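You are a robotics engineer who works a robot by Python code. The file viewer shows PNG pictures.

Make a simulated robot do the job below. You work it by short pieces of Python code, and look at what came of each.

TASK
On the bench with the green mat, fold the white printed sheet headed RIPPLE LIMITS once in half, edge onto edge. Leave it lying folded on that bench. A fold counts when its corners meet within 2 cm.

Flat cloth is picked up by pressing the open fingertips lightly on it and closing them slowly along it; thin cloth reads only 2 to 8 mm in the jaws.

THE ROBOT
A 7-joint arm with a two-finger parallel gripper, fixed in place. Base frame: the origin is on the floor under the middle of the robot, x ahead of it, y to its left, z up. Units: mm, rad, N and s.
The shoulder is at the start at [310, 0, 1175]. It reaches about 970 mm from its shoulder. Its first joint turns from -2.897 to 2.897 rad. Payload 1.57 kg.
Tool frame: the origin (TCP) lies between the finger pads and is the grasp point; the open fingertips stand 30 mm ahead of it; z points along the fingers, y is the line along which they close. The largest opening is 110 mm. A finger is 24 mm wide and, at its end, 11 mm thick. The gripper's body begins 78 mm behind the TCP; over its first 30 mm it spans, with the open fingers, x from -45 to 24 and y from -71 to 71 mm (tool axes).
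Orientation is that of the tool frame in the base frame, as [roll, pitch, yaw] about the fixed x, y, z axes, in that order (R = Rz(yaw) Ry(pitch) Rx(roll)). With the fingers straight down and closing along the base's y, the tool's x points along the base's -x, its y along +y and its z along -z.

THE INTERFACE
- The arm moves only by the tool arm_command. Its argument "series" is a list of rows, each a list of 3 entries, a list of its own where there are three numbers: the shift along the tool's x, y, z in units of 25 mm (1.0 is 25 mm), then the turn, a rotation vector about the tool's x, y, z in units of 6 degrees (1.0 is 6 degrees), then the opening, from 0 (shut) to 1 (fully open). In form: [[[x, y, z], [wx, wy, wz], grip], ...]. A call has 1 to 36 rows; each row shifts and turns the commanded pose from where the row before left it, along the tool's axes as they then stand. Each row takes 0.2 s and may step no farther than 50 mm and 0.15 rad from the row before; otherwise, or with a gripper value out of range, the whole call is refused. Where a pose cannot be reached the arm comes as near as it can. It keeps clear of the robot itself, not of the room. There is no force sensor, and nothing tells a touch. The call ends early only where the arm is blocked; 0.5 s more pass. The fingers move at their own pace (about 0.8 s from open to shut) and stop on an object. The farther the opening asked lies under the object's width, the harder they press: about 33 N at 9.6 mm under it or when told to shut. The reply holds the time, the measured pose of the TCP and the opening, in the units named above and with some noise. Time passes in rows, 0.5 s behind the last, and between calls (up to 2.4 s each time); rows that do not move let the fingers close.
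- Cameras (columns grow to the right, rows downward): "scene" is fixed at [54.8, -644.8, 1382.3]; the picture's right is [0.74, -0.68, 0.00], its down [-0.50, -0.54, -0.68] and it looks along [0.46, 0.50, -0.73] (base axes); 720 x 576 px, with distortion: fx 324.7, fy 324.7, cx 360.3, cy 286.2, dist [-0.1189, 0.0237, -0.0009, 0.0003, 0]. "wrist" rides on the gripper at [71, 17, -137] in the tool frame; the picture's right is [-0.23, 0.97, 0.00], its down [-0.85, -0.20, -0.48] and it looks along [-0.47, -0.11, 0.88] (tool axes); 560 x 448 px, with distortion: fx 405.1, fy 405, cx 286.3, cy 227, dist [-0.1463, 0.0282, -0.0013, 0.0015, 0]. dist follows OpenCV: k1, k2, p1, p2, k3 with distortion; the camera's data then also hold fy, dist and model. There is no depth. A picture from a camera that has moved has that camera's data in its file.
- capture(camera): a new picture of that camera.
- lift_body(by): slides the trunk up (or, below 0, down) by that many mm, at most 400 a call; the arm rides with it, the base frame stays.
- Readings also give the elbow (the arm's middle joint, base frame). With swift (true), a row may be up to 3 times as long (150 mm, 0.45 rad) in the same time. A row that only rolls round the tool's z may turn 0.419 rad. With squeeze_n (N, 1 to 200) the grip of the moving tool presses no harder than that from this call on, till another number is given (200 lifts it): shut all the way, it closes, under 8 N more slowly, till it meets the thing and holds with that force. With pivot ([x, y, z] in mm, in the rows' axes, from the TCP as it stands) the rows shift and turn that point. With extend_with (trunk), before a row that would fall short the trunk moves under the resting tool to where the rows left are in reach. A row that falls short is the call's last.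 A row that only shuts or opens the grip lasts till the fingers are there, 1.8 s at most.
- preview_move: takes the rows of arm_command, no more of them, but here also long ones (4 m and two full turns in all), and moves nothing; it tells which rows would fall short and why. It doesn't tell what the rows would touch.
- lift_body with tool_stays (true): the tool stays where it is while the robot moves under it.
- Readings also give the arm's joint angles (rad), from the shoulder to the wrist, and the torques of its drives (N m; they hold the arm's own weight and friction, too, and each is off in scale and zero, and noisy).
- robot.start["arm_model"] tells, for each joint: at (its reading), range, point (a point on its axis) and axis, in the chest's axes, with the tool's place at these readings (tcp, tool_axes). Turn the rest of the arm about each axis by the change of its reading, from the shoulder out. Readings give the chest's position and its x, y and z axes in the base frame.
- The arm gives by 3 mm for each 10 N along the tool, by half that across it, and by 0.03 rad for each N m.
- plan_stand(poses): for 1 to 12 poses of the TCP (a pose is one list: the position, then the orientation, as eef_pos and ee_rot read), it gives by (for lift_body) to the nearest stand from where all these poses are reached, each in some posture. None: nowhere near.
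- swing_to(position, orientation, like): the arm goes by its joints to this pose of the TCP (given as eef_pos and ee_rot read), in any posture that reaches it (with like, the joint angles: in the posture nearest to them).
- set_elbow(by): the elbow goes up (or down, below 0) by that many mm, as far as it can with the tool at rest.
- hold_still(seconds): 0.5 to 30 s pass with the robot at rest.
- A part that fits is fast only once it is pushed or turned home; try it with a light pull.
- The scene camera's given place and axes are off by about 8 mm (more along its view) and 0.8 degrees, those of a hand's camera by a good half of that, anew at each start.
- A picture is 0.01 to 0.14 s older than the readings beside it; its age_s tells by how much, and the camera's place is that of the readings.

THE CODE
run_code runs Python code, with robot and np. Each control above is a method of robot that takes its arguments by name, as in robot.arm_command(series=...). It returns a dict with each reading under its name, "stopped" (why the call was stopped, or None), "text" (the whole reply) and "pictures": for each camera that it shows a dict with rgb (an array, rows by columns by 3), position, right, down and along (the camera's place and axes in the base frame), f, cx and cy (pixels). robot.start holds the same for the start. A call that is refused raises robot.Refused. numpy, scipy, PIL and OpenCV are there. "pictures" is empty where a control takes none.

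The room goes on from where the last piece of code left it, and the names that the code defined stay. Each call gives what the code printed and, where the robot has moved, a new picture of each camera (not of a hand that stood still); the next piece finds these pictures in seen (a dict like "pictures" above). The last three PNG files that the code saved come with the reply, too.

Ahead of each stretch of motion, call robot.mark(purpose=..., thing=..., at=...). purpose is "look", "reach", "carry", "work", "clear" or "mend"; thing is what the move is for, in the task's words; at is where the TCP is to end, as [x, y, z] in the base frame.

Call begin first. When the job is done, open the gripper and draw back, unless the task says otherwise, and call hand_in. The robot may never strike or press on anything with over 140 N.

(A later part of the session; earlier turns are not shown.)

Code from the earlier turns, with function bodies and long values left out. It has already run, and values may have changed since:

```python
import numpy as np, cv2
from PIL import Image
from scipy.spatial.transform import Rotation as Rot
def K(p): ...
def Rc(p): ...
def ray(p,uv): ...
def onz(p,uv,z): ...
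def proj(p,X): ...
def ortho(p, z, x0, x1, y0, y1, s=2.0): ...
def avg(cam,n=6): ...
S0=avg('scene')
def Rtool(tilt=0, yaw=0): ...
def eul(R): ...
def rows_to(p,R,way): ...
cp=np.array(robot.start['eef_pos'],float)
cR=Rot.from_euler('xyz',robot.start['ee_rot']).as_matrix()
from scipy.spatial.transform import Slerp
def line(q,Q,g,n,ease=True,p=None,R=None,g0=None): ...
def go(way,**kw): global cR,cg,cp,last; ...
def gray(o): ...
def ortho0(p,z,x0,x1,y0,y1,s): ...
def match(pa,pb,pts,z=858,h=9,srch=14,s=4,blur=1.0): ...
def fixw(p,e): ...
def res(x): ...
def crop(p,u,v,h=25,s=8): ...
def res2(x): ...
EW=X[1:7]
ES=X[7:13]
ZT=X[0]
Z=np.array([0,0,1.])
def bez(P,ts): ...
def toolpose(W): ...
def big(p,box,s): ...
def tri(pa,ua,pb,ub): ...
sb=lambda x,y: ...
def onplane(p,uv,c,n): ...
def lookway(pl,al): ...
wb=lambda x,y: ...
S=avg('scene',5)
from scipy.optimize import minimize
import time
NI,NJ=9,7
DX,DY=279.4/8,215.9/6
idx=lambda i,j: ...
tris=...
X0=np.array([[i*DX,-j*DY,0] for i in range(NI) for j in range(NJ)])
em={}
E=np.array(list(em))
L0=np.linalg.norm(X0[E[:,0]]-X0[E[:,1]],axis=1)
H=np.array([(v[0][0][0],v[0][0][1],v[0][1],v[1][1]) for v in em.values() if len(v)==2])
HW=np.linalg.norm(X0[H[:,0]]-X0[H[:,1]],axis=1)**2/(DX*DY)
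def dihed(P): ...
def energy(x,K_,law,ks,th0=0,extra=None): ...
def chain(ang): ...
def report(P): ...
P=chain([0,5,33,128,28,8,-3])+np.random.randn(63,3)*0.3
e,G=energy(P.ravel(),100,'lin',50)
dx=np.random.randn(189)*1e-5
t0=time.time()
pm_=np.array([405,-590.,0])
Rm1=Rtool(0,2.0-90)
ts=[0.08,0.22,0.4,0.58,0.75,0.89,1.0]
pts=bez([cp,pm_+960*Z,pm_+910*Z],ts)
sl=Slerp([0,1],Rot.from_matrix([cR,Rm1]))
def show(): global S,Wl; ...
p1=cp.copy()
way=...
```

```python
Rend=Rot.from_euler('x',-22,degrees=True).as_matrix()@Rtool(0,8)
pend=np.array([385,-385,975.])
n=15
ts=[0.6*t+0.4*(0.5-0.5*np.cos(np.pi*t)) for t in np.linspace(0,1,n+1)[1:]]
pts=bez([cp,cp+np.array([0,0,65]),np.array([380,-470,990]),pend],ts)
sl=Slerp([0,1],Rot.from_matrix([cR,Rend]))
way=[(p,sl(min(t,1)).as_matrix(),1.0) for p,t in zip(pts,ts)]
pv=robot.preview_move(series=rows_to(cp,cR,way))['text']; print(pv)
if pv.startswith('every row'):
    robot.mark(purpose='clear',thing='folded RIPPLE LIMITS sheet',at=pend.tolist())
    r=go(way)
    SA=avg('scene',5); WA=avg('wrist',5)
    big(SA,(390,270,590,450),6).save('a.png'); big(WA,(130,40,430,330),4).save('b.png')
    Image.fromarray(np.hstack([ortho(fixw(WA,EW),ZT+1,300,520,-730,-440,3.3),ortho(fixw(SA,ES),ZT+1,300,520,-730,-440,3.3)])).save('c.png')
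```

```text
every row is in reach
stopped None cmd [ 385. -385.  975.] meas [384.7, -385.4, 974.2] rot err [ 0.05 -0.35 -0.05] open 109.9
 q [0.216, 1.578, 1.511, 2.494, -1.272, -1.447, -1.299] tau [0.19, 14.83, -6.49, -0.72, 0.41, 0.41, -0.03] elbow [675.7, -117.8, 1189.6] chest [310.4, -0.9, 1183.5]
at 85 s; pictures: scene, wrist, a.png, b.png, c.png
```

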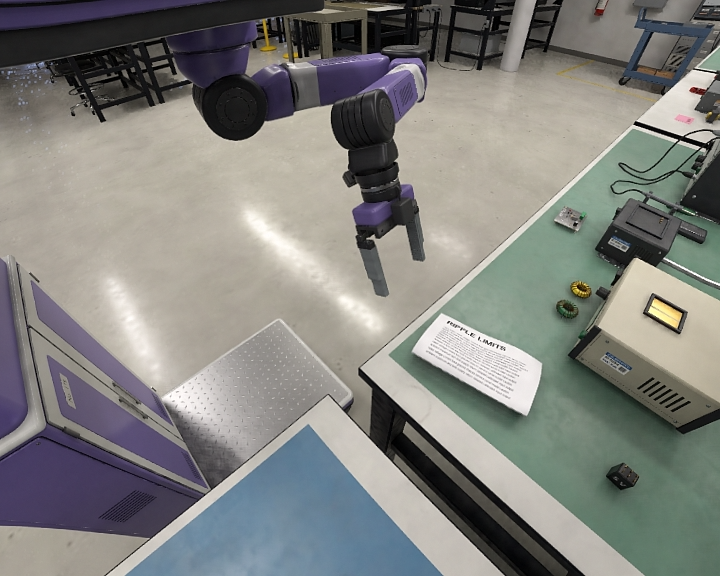

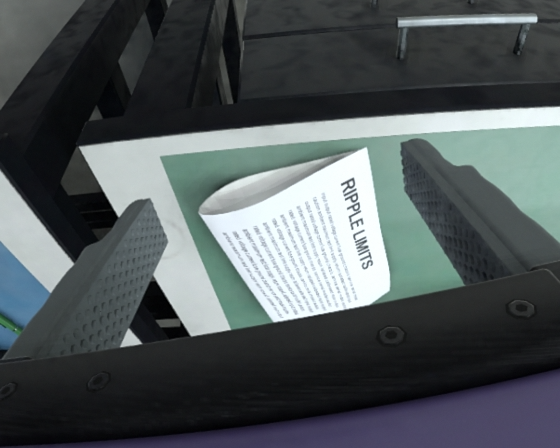

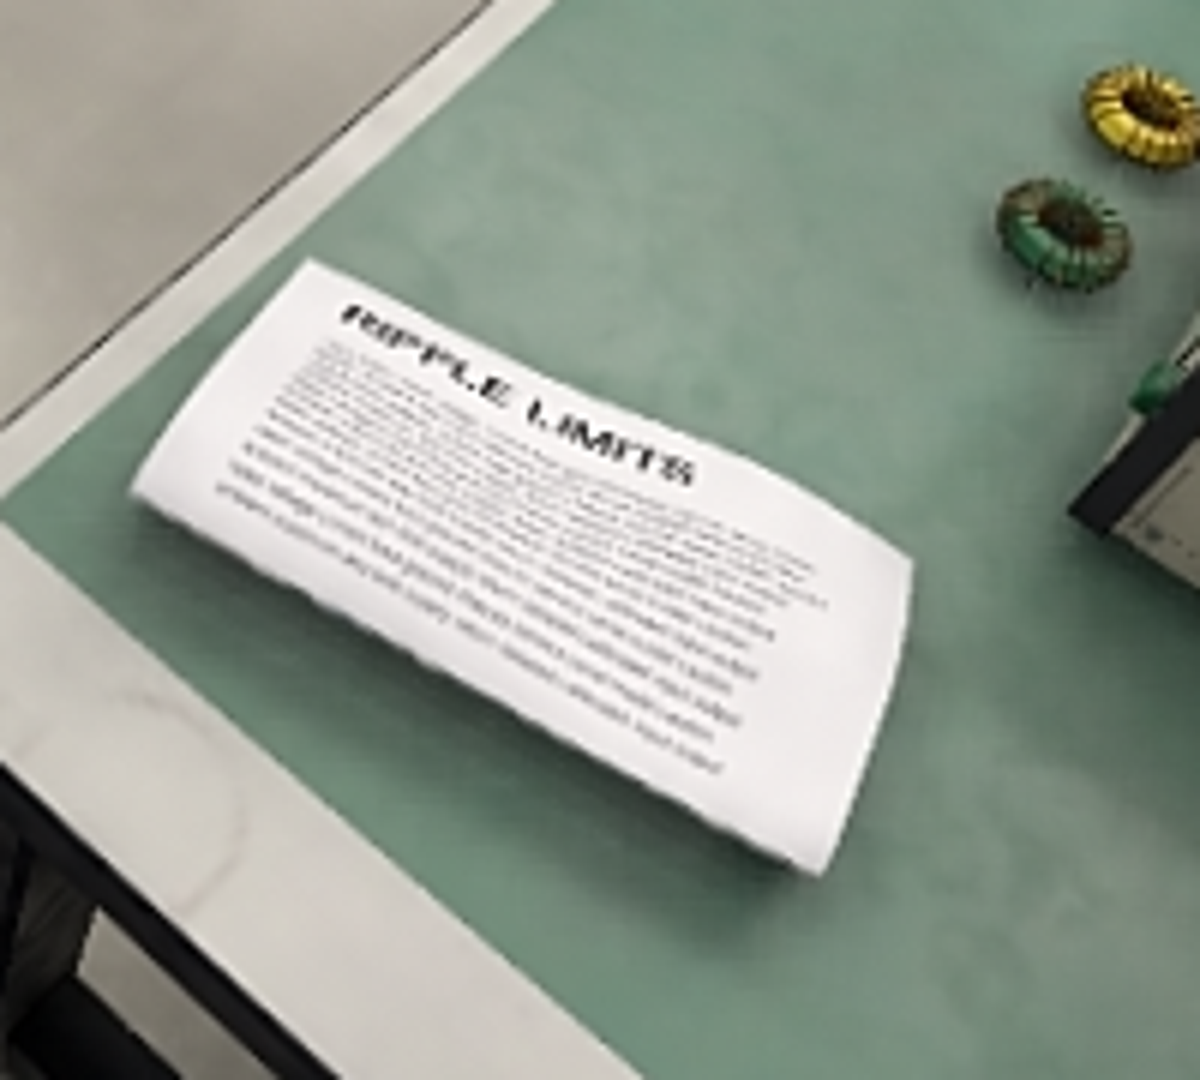

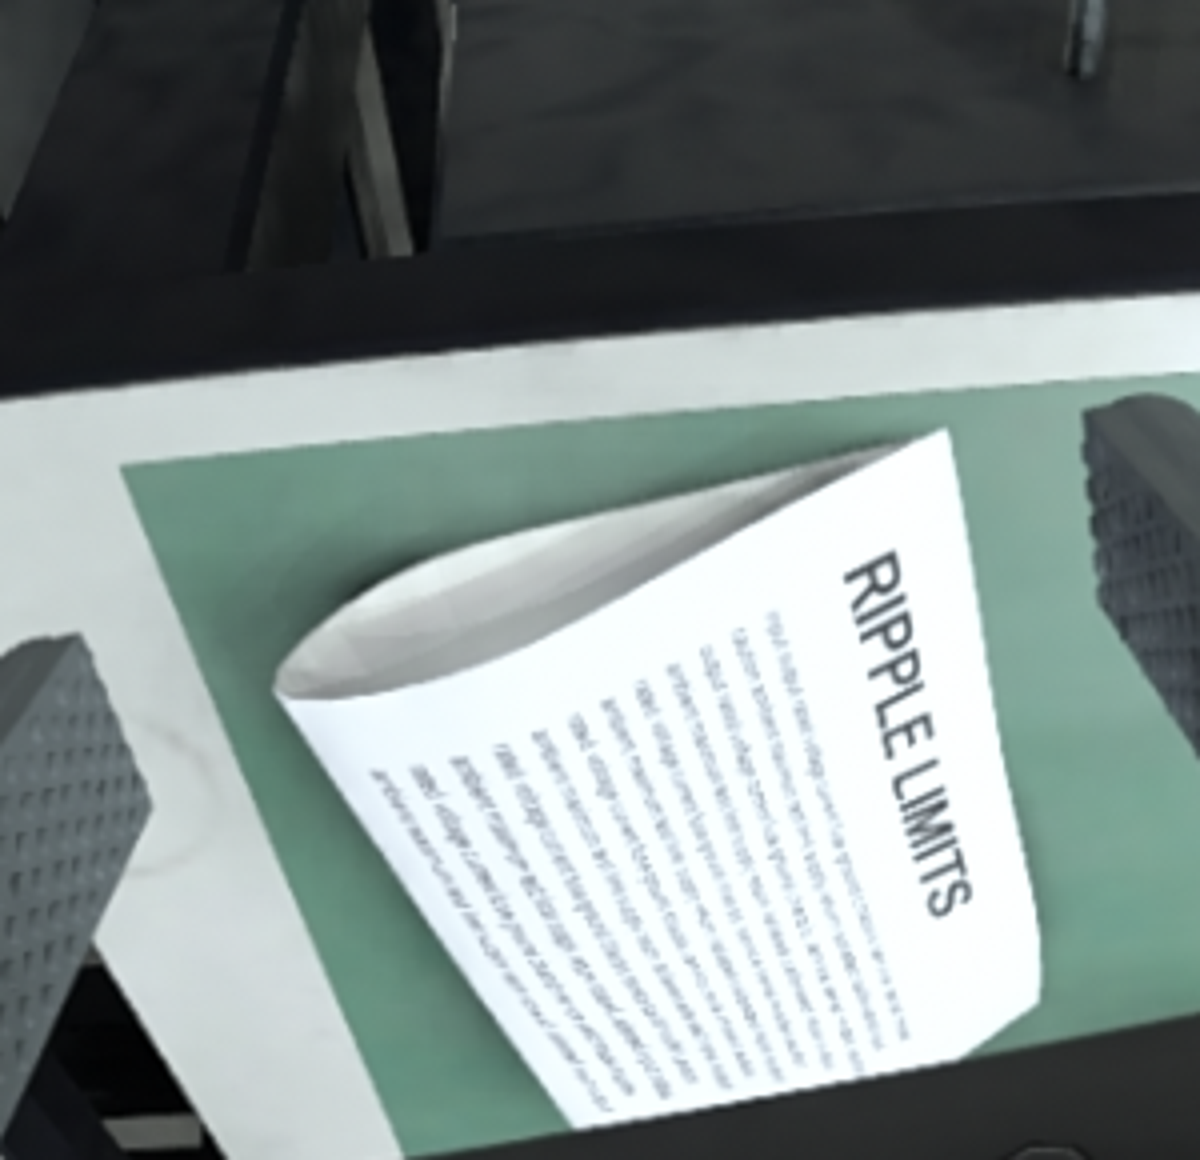

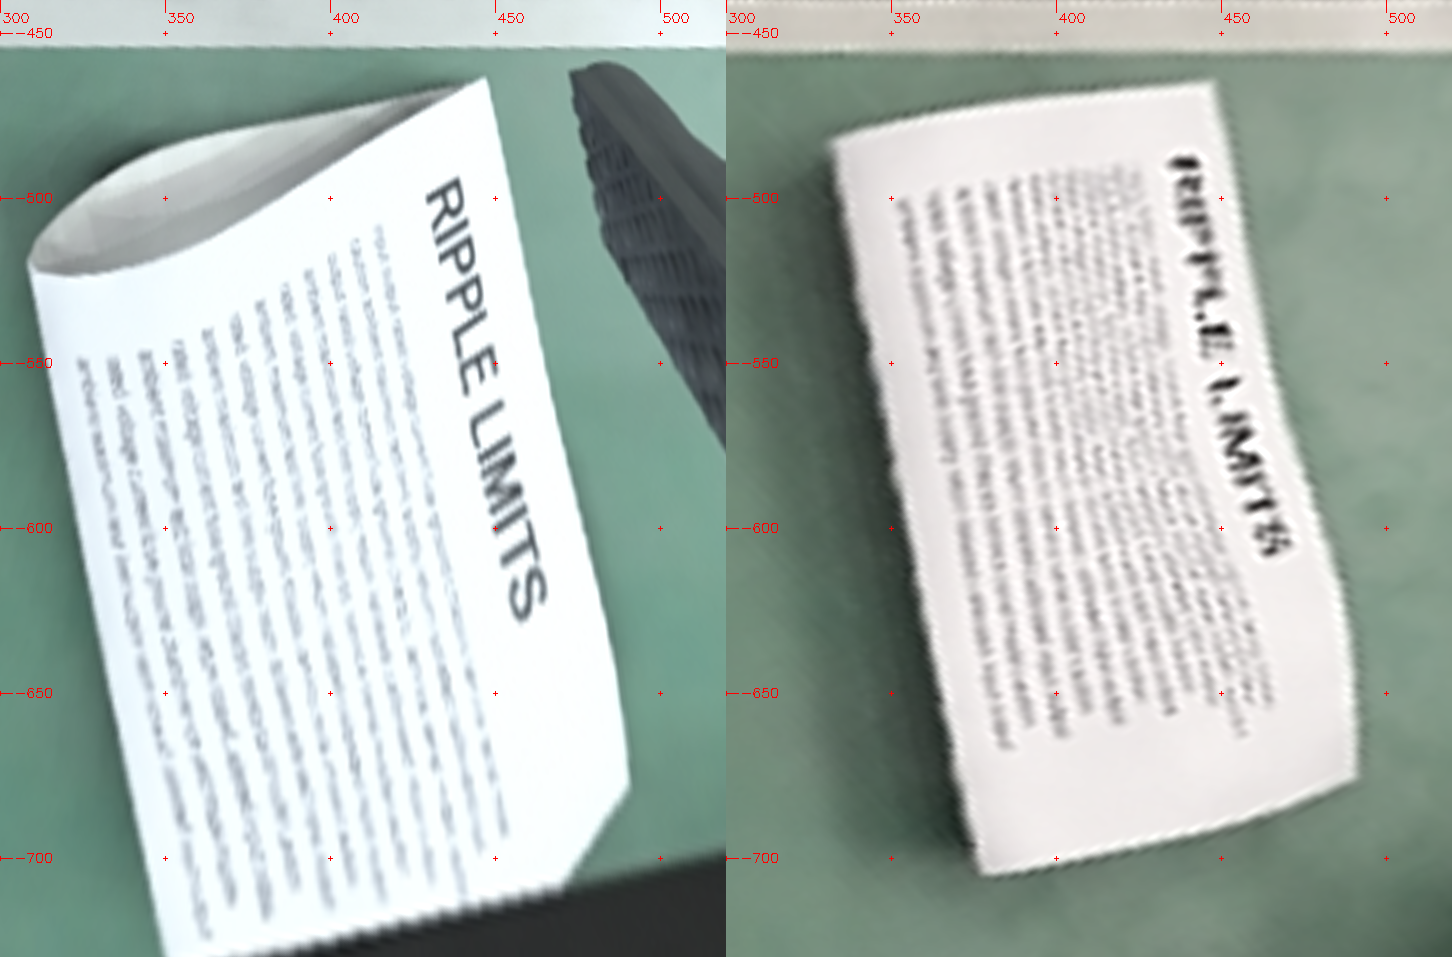

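```python
r=robot.hold_still(seconds=15)
SB=avg('scene',5); WB=avg('wrist',5)
d=np.abs(SB['rgb'].astype(float)-SA['rgb'].astype(float))[300:430,400:560].mean(2); print('change',d.max(),(d>25).sum())
w=fixw(WB,EW); s=fixw(SB,ES)
wb=lambda x,y:(130+(x+.5)/4-.5,40+(y+.5)/4-.5)
B=tri(w,wb(947,427),s,sb(308,257)); Cc=tri(w,wb(1041,1000),s,sb(914,561)); print('top corners',B,Cc)
P=onz(w,[wb(*a) for a in [(560,521),(650,498),(750,474),(850,452),(905,440)]],841.5); print(P.round(1))
k=np.polyfit(P[:,0],P[:,1],1)[0]; a=np.arctan(k); D=P[-1]+216*np.array([np.sin(a),-np.cos(a),0])
print('yaw',np.degrees(a),'near gap <=',np.linalg.norm(B[0]-P[-1]),'far gap about',np.linalg.norm(Cc[0]-D))
Image.fromarray(np.hstack([np.array(big(SA,(400,300,560,430),4)),np.array(big(SB,(400,300,560,430),4))])).save('a.png')
Image.fromarray(np.hstack([np.array(big(WA,(190,130,400,320),3)),np.array(big(WB,(190,130,400,320),3))])).save('b.png')
Image.fromarray(np.hstack([np.array(big(S0,(520,120,720,520),3)),np.array(big(SB,(520,120,720,520),3))])).save('c.png')
```

```text
change 13.333333333333334 0
top corners (array([ 447.6, -464.1,  840.3]), np.float64(0.9)) (array([ 490.8, -676.1,  841.5]), np.float64(0.0))
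[[ 373.9 -477.9  841.5]
 [ 391.4 -474.   841.5]
 [ 410.4 -470.2  841.5]
 [ 429.1 -466.8  841.5]
 [ 439.3 -465.   841.5]]
yaw 11.075816627661586 near gap <= 8.472207426941088 far gap about 10.080946475313162
at 100 s; pictures: scene, wrist, a.png, b.png, c.png
```

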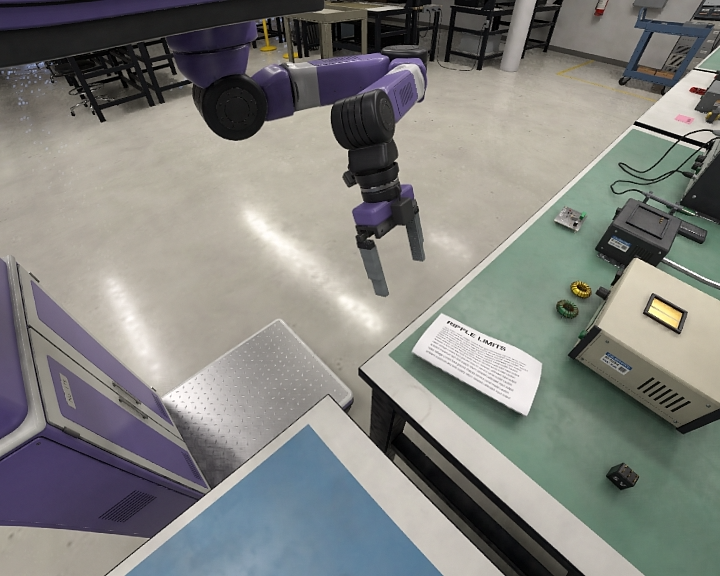

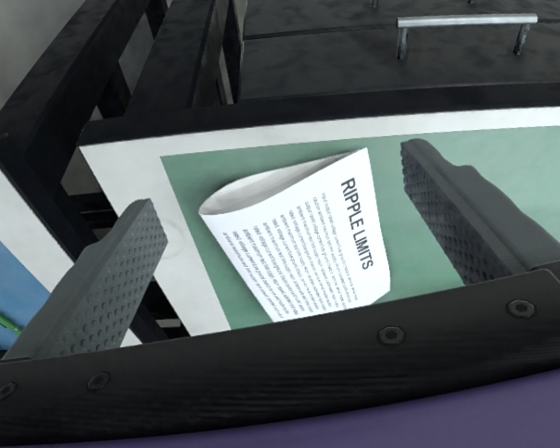

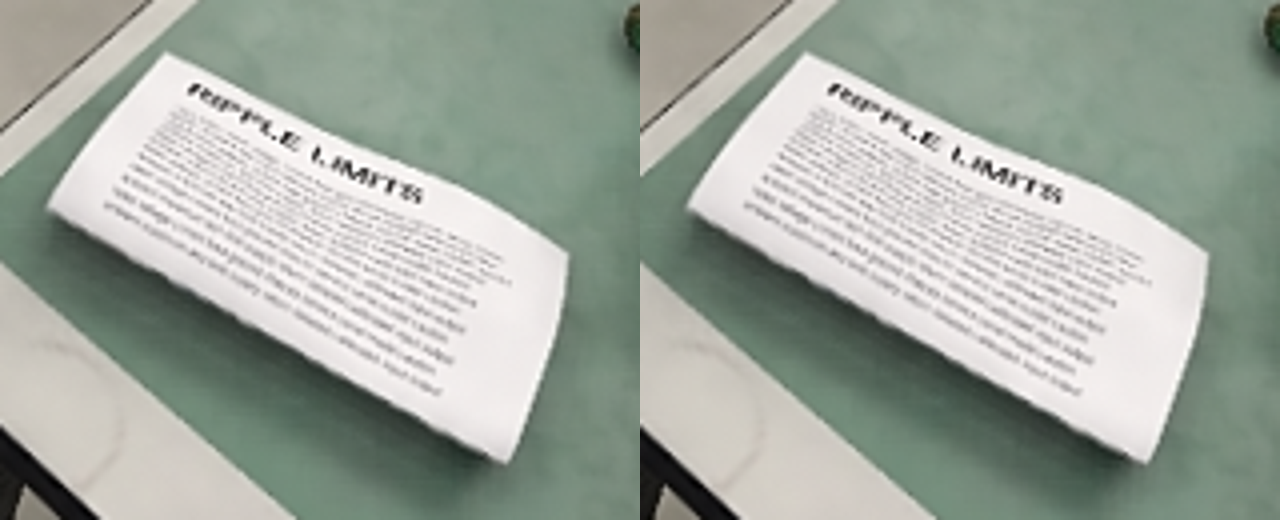

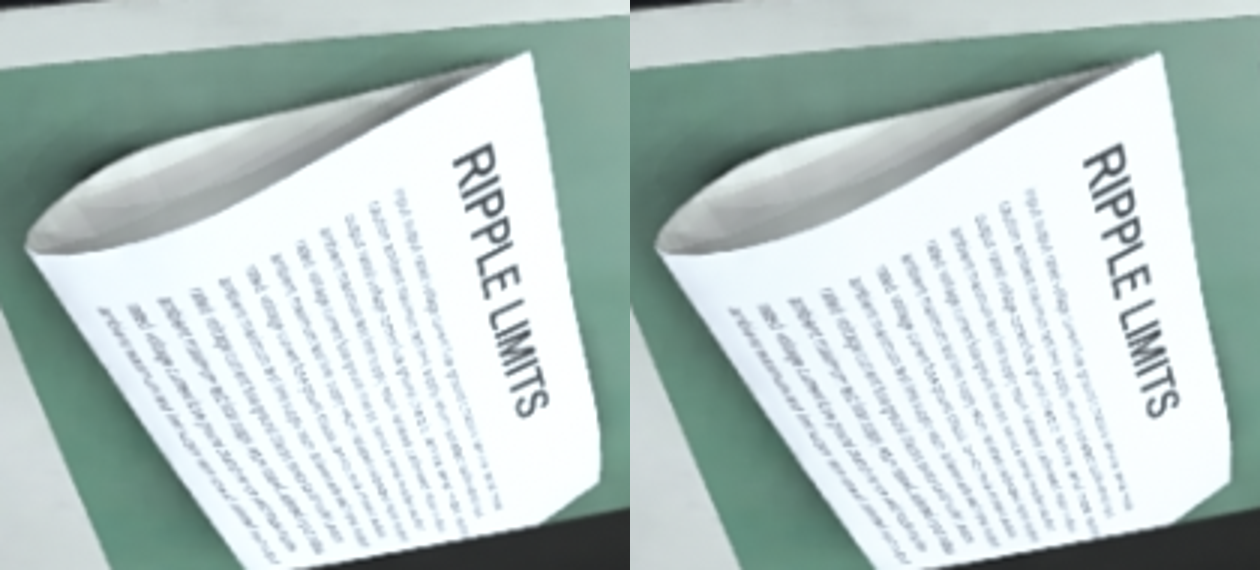

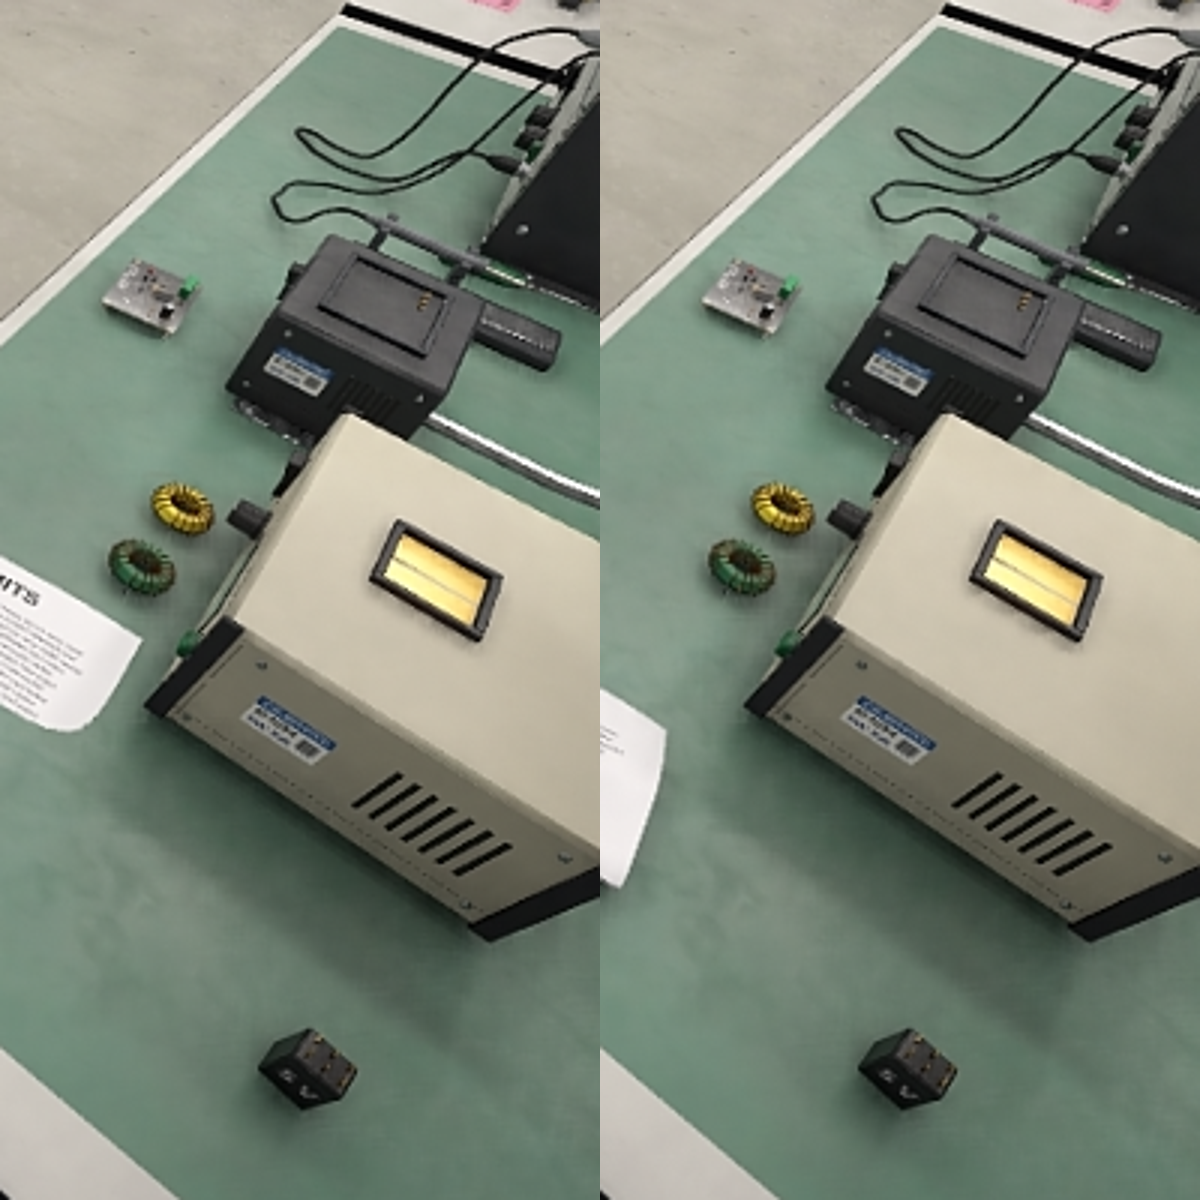

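Request:
hand_in()

```text
Handed in.
```

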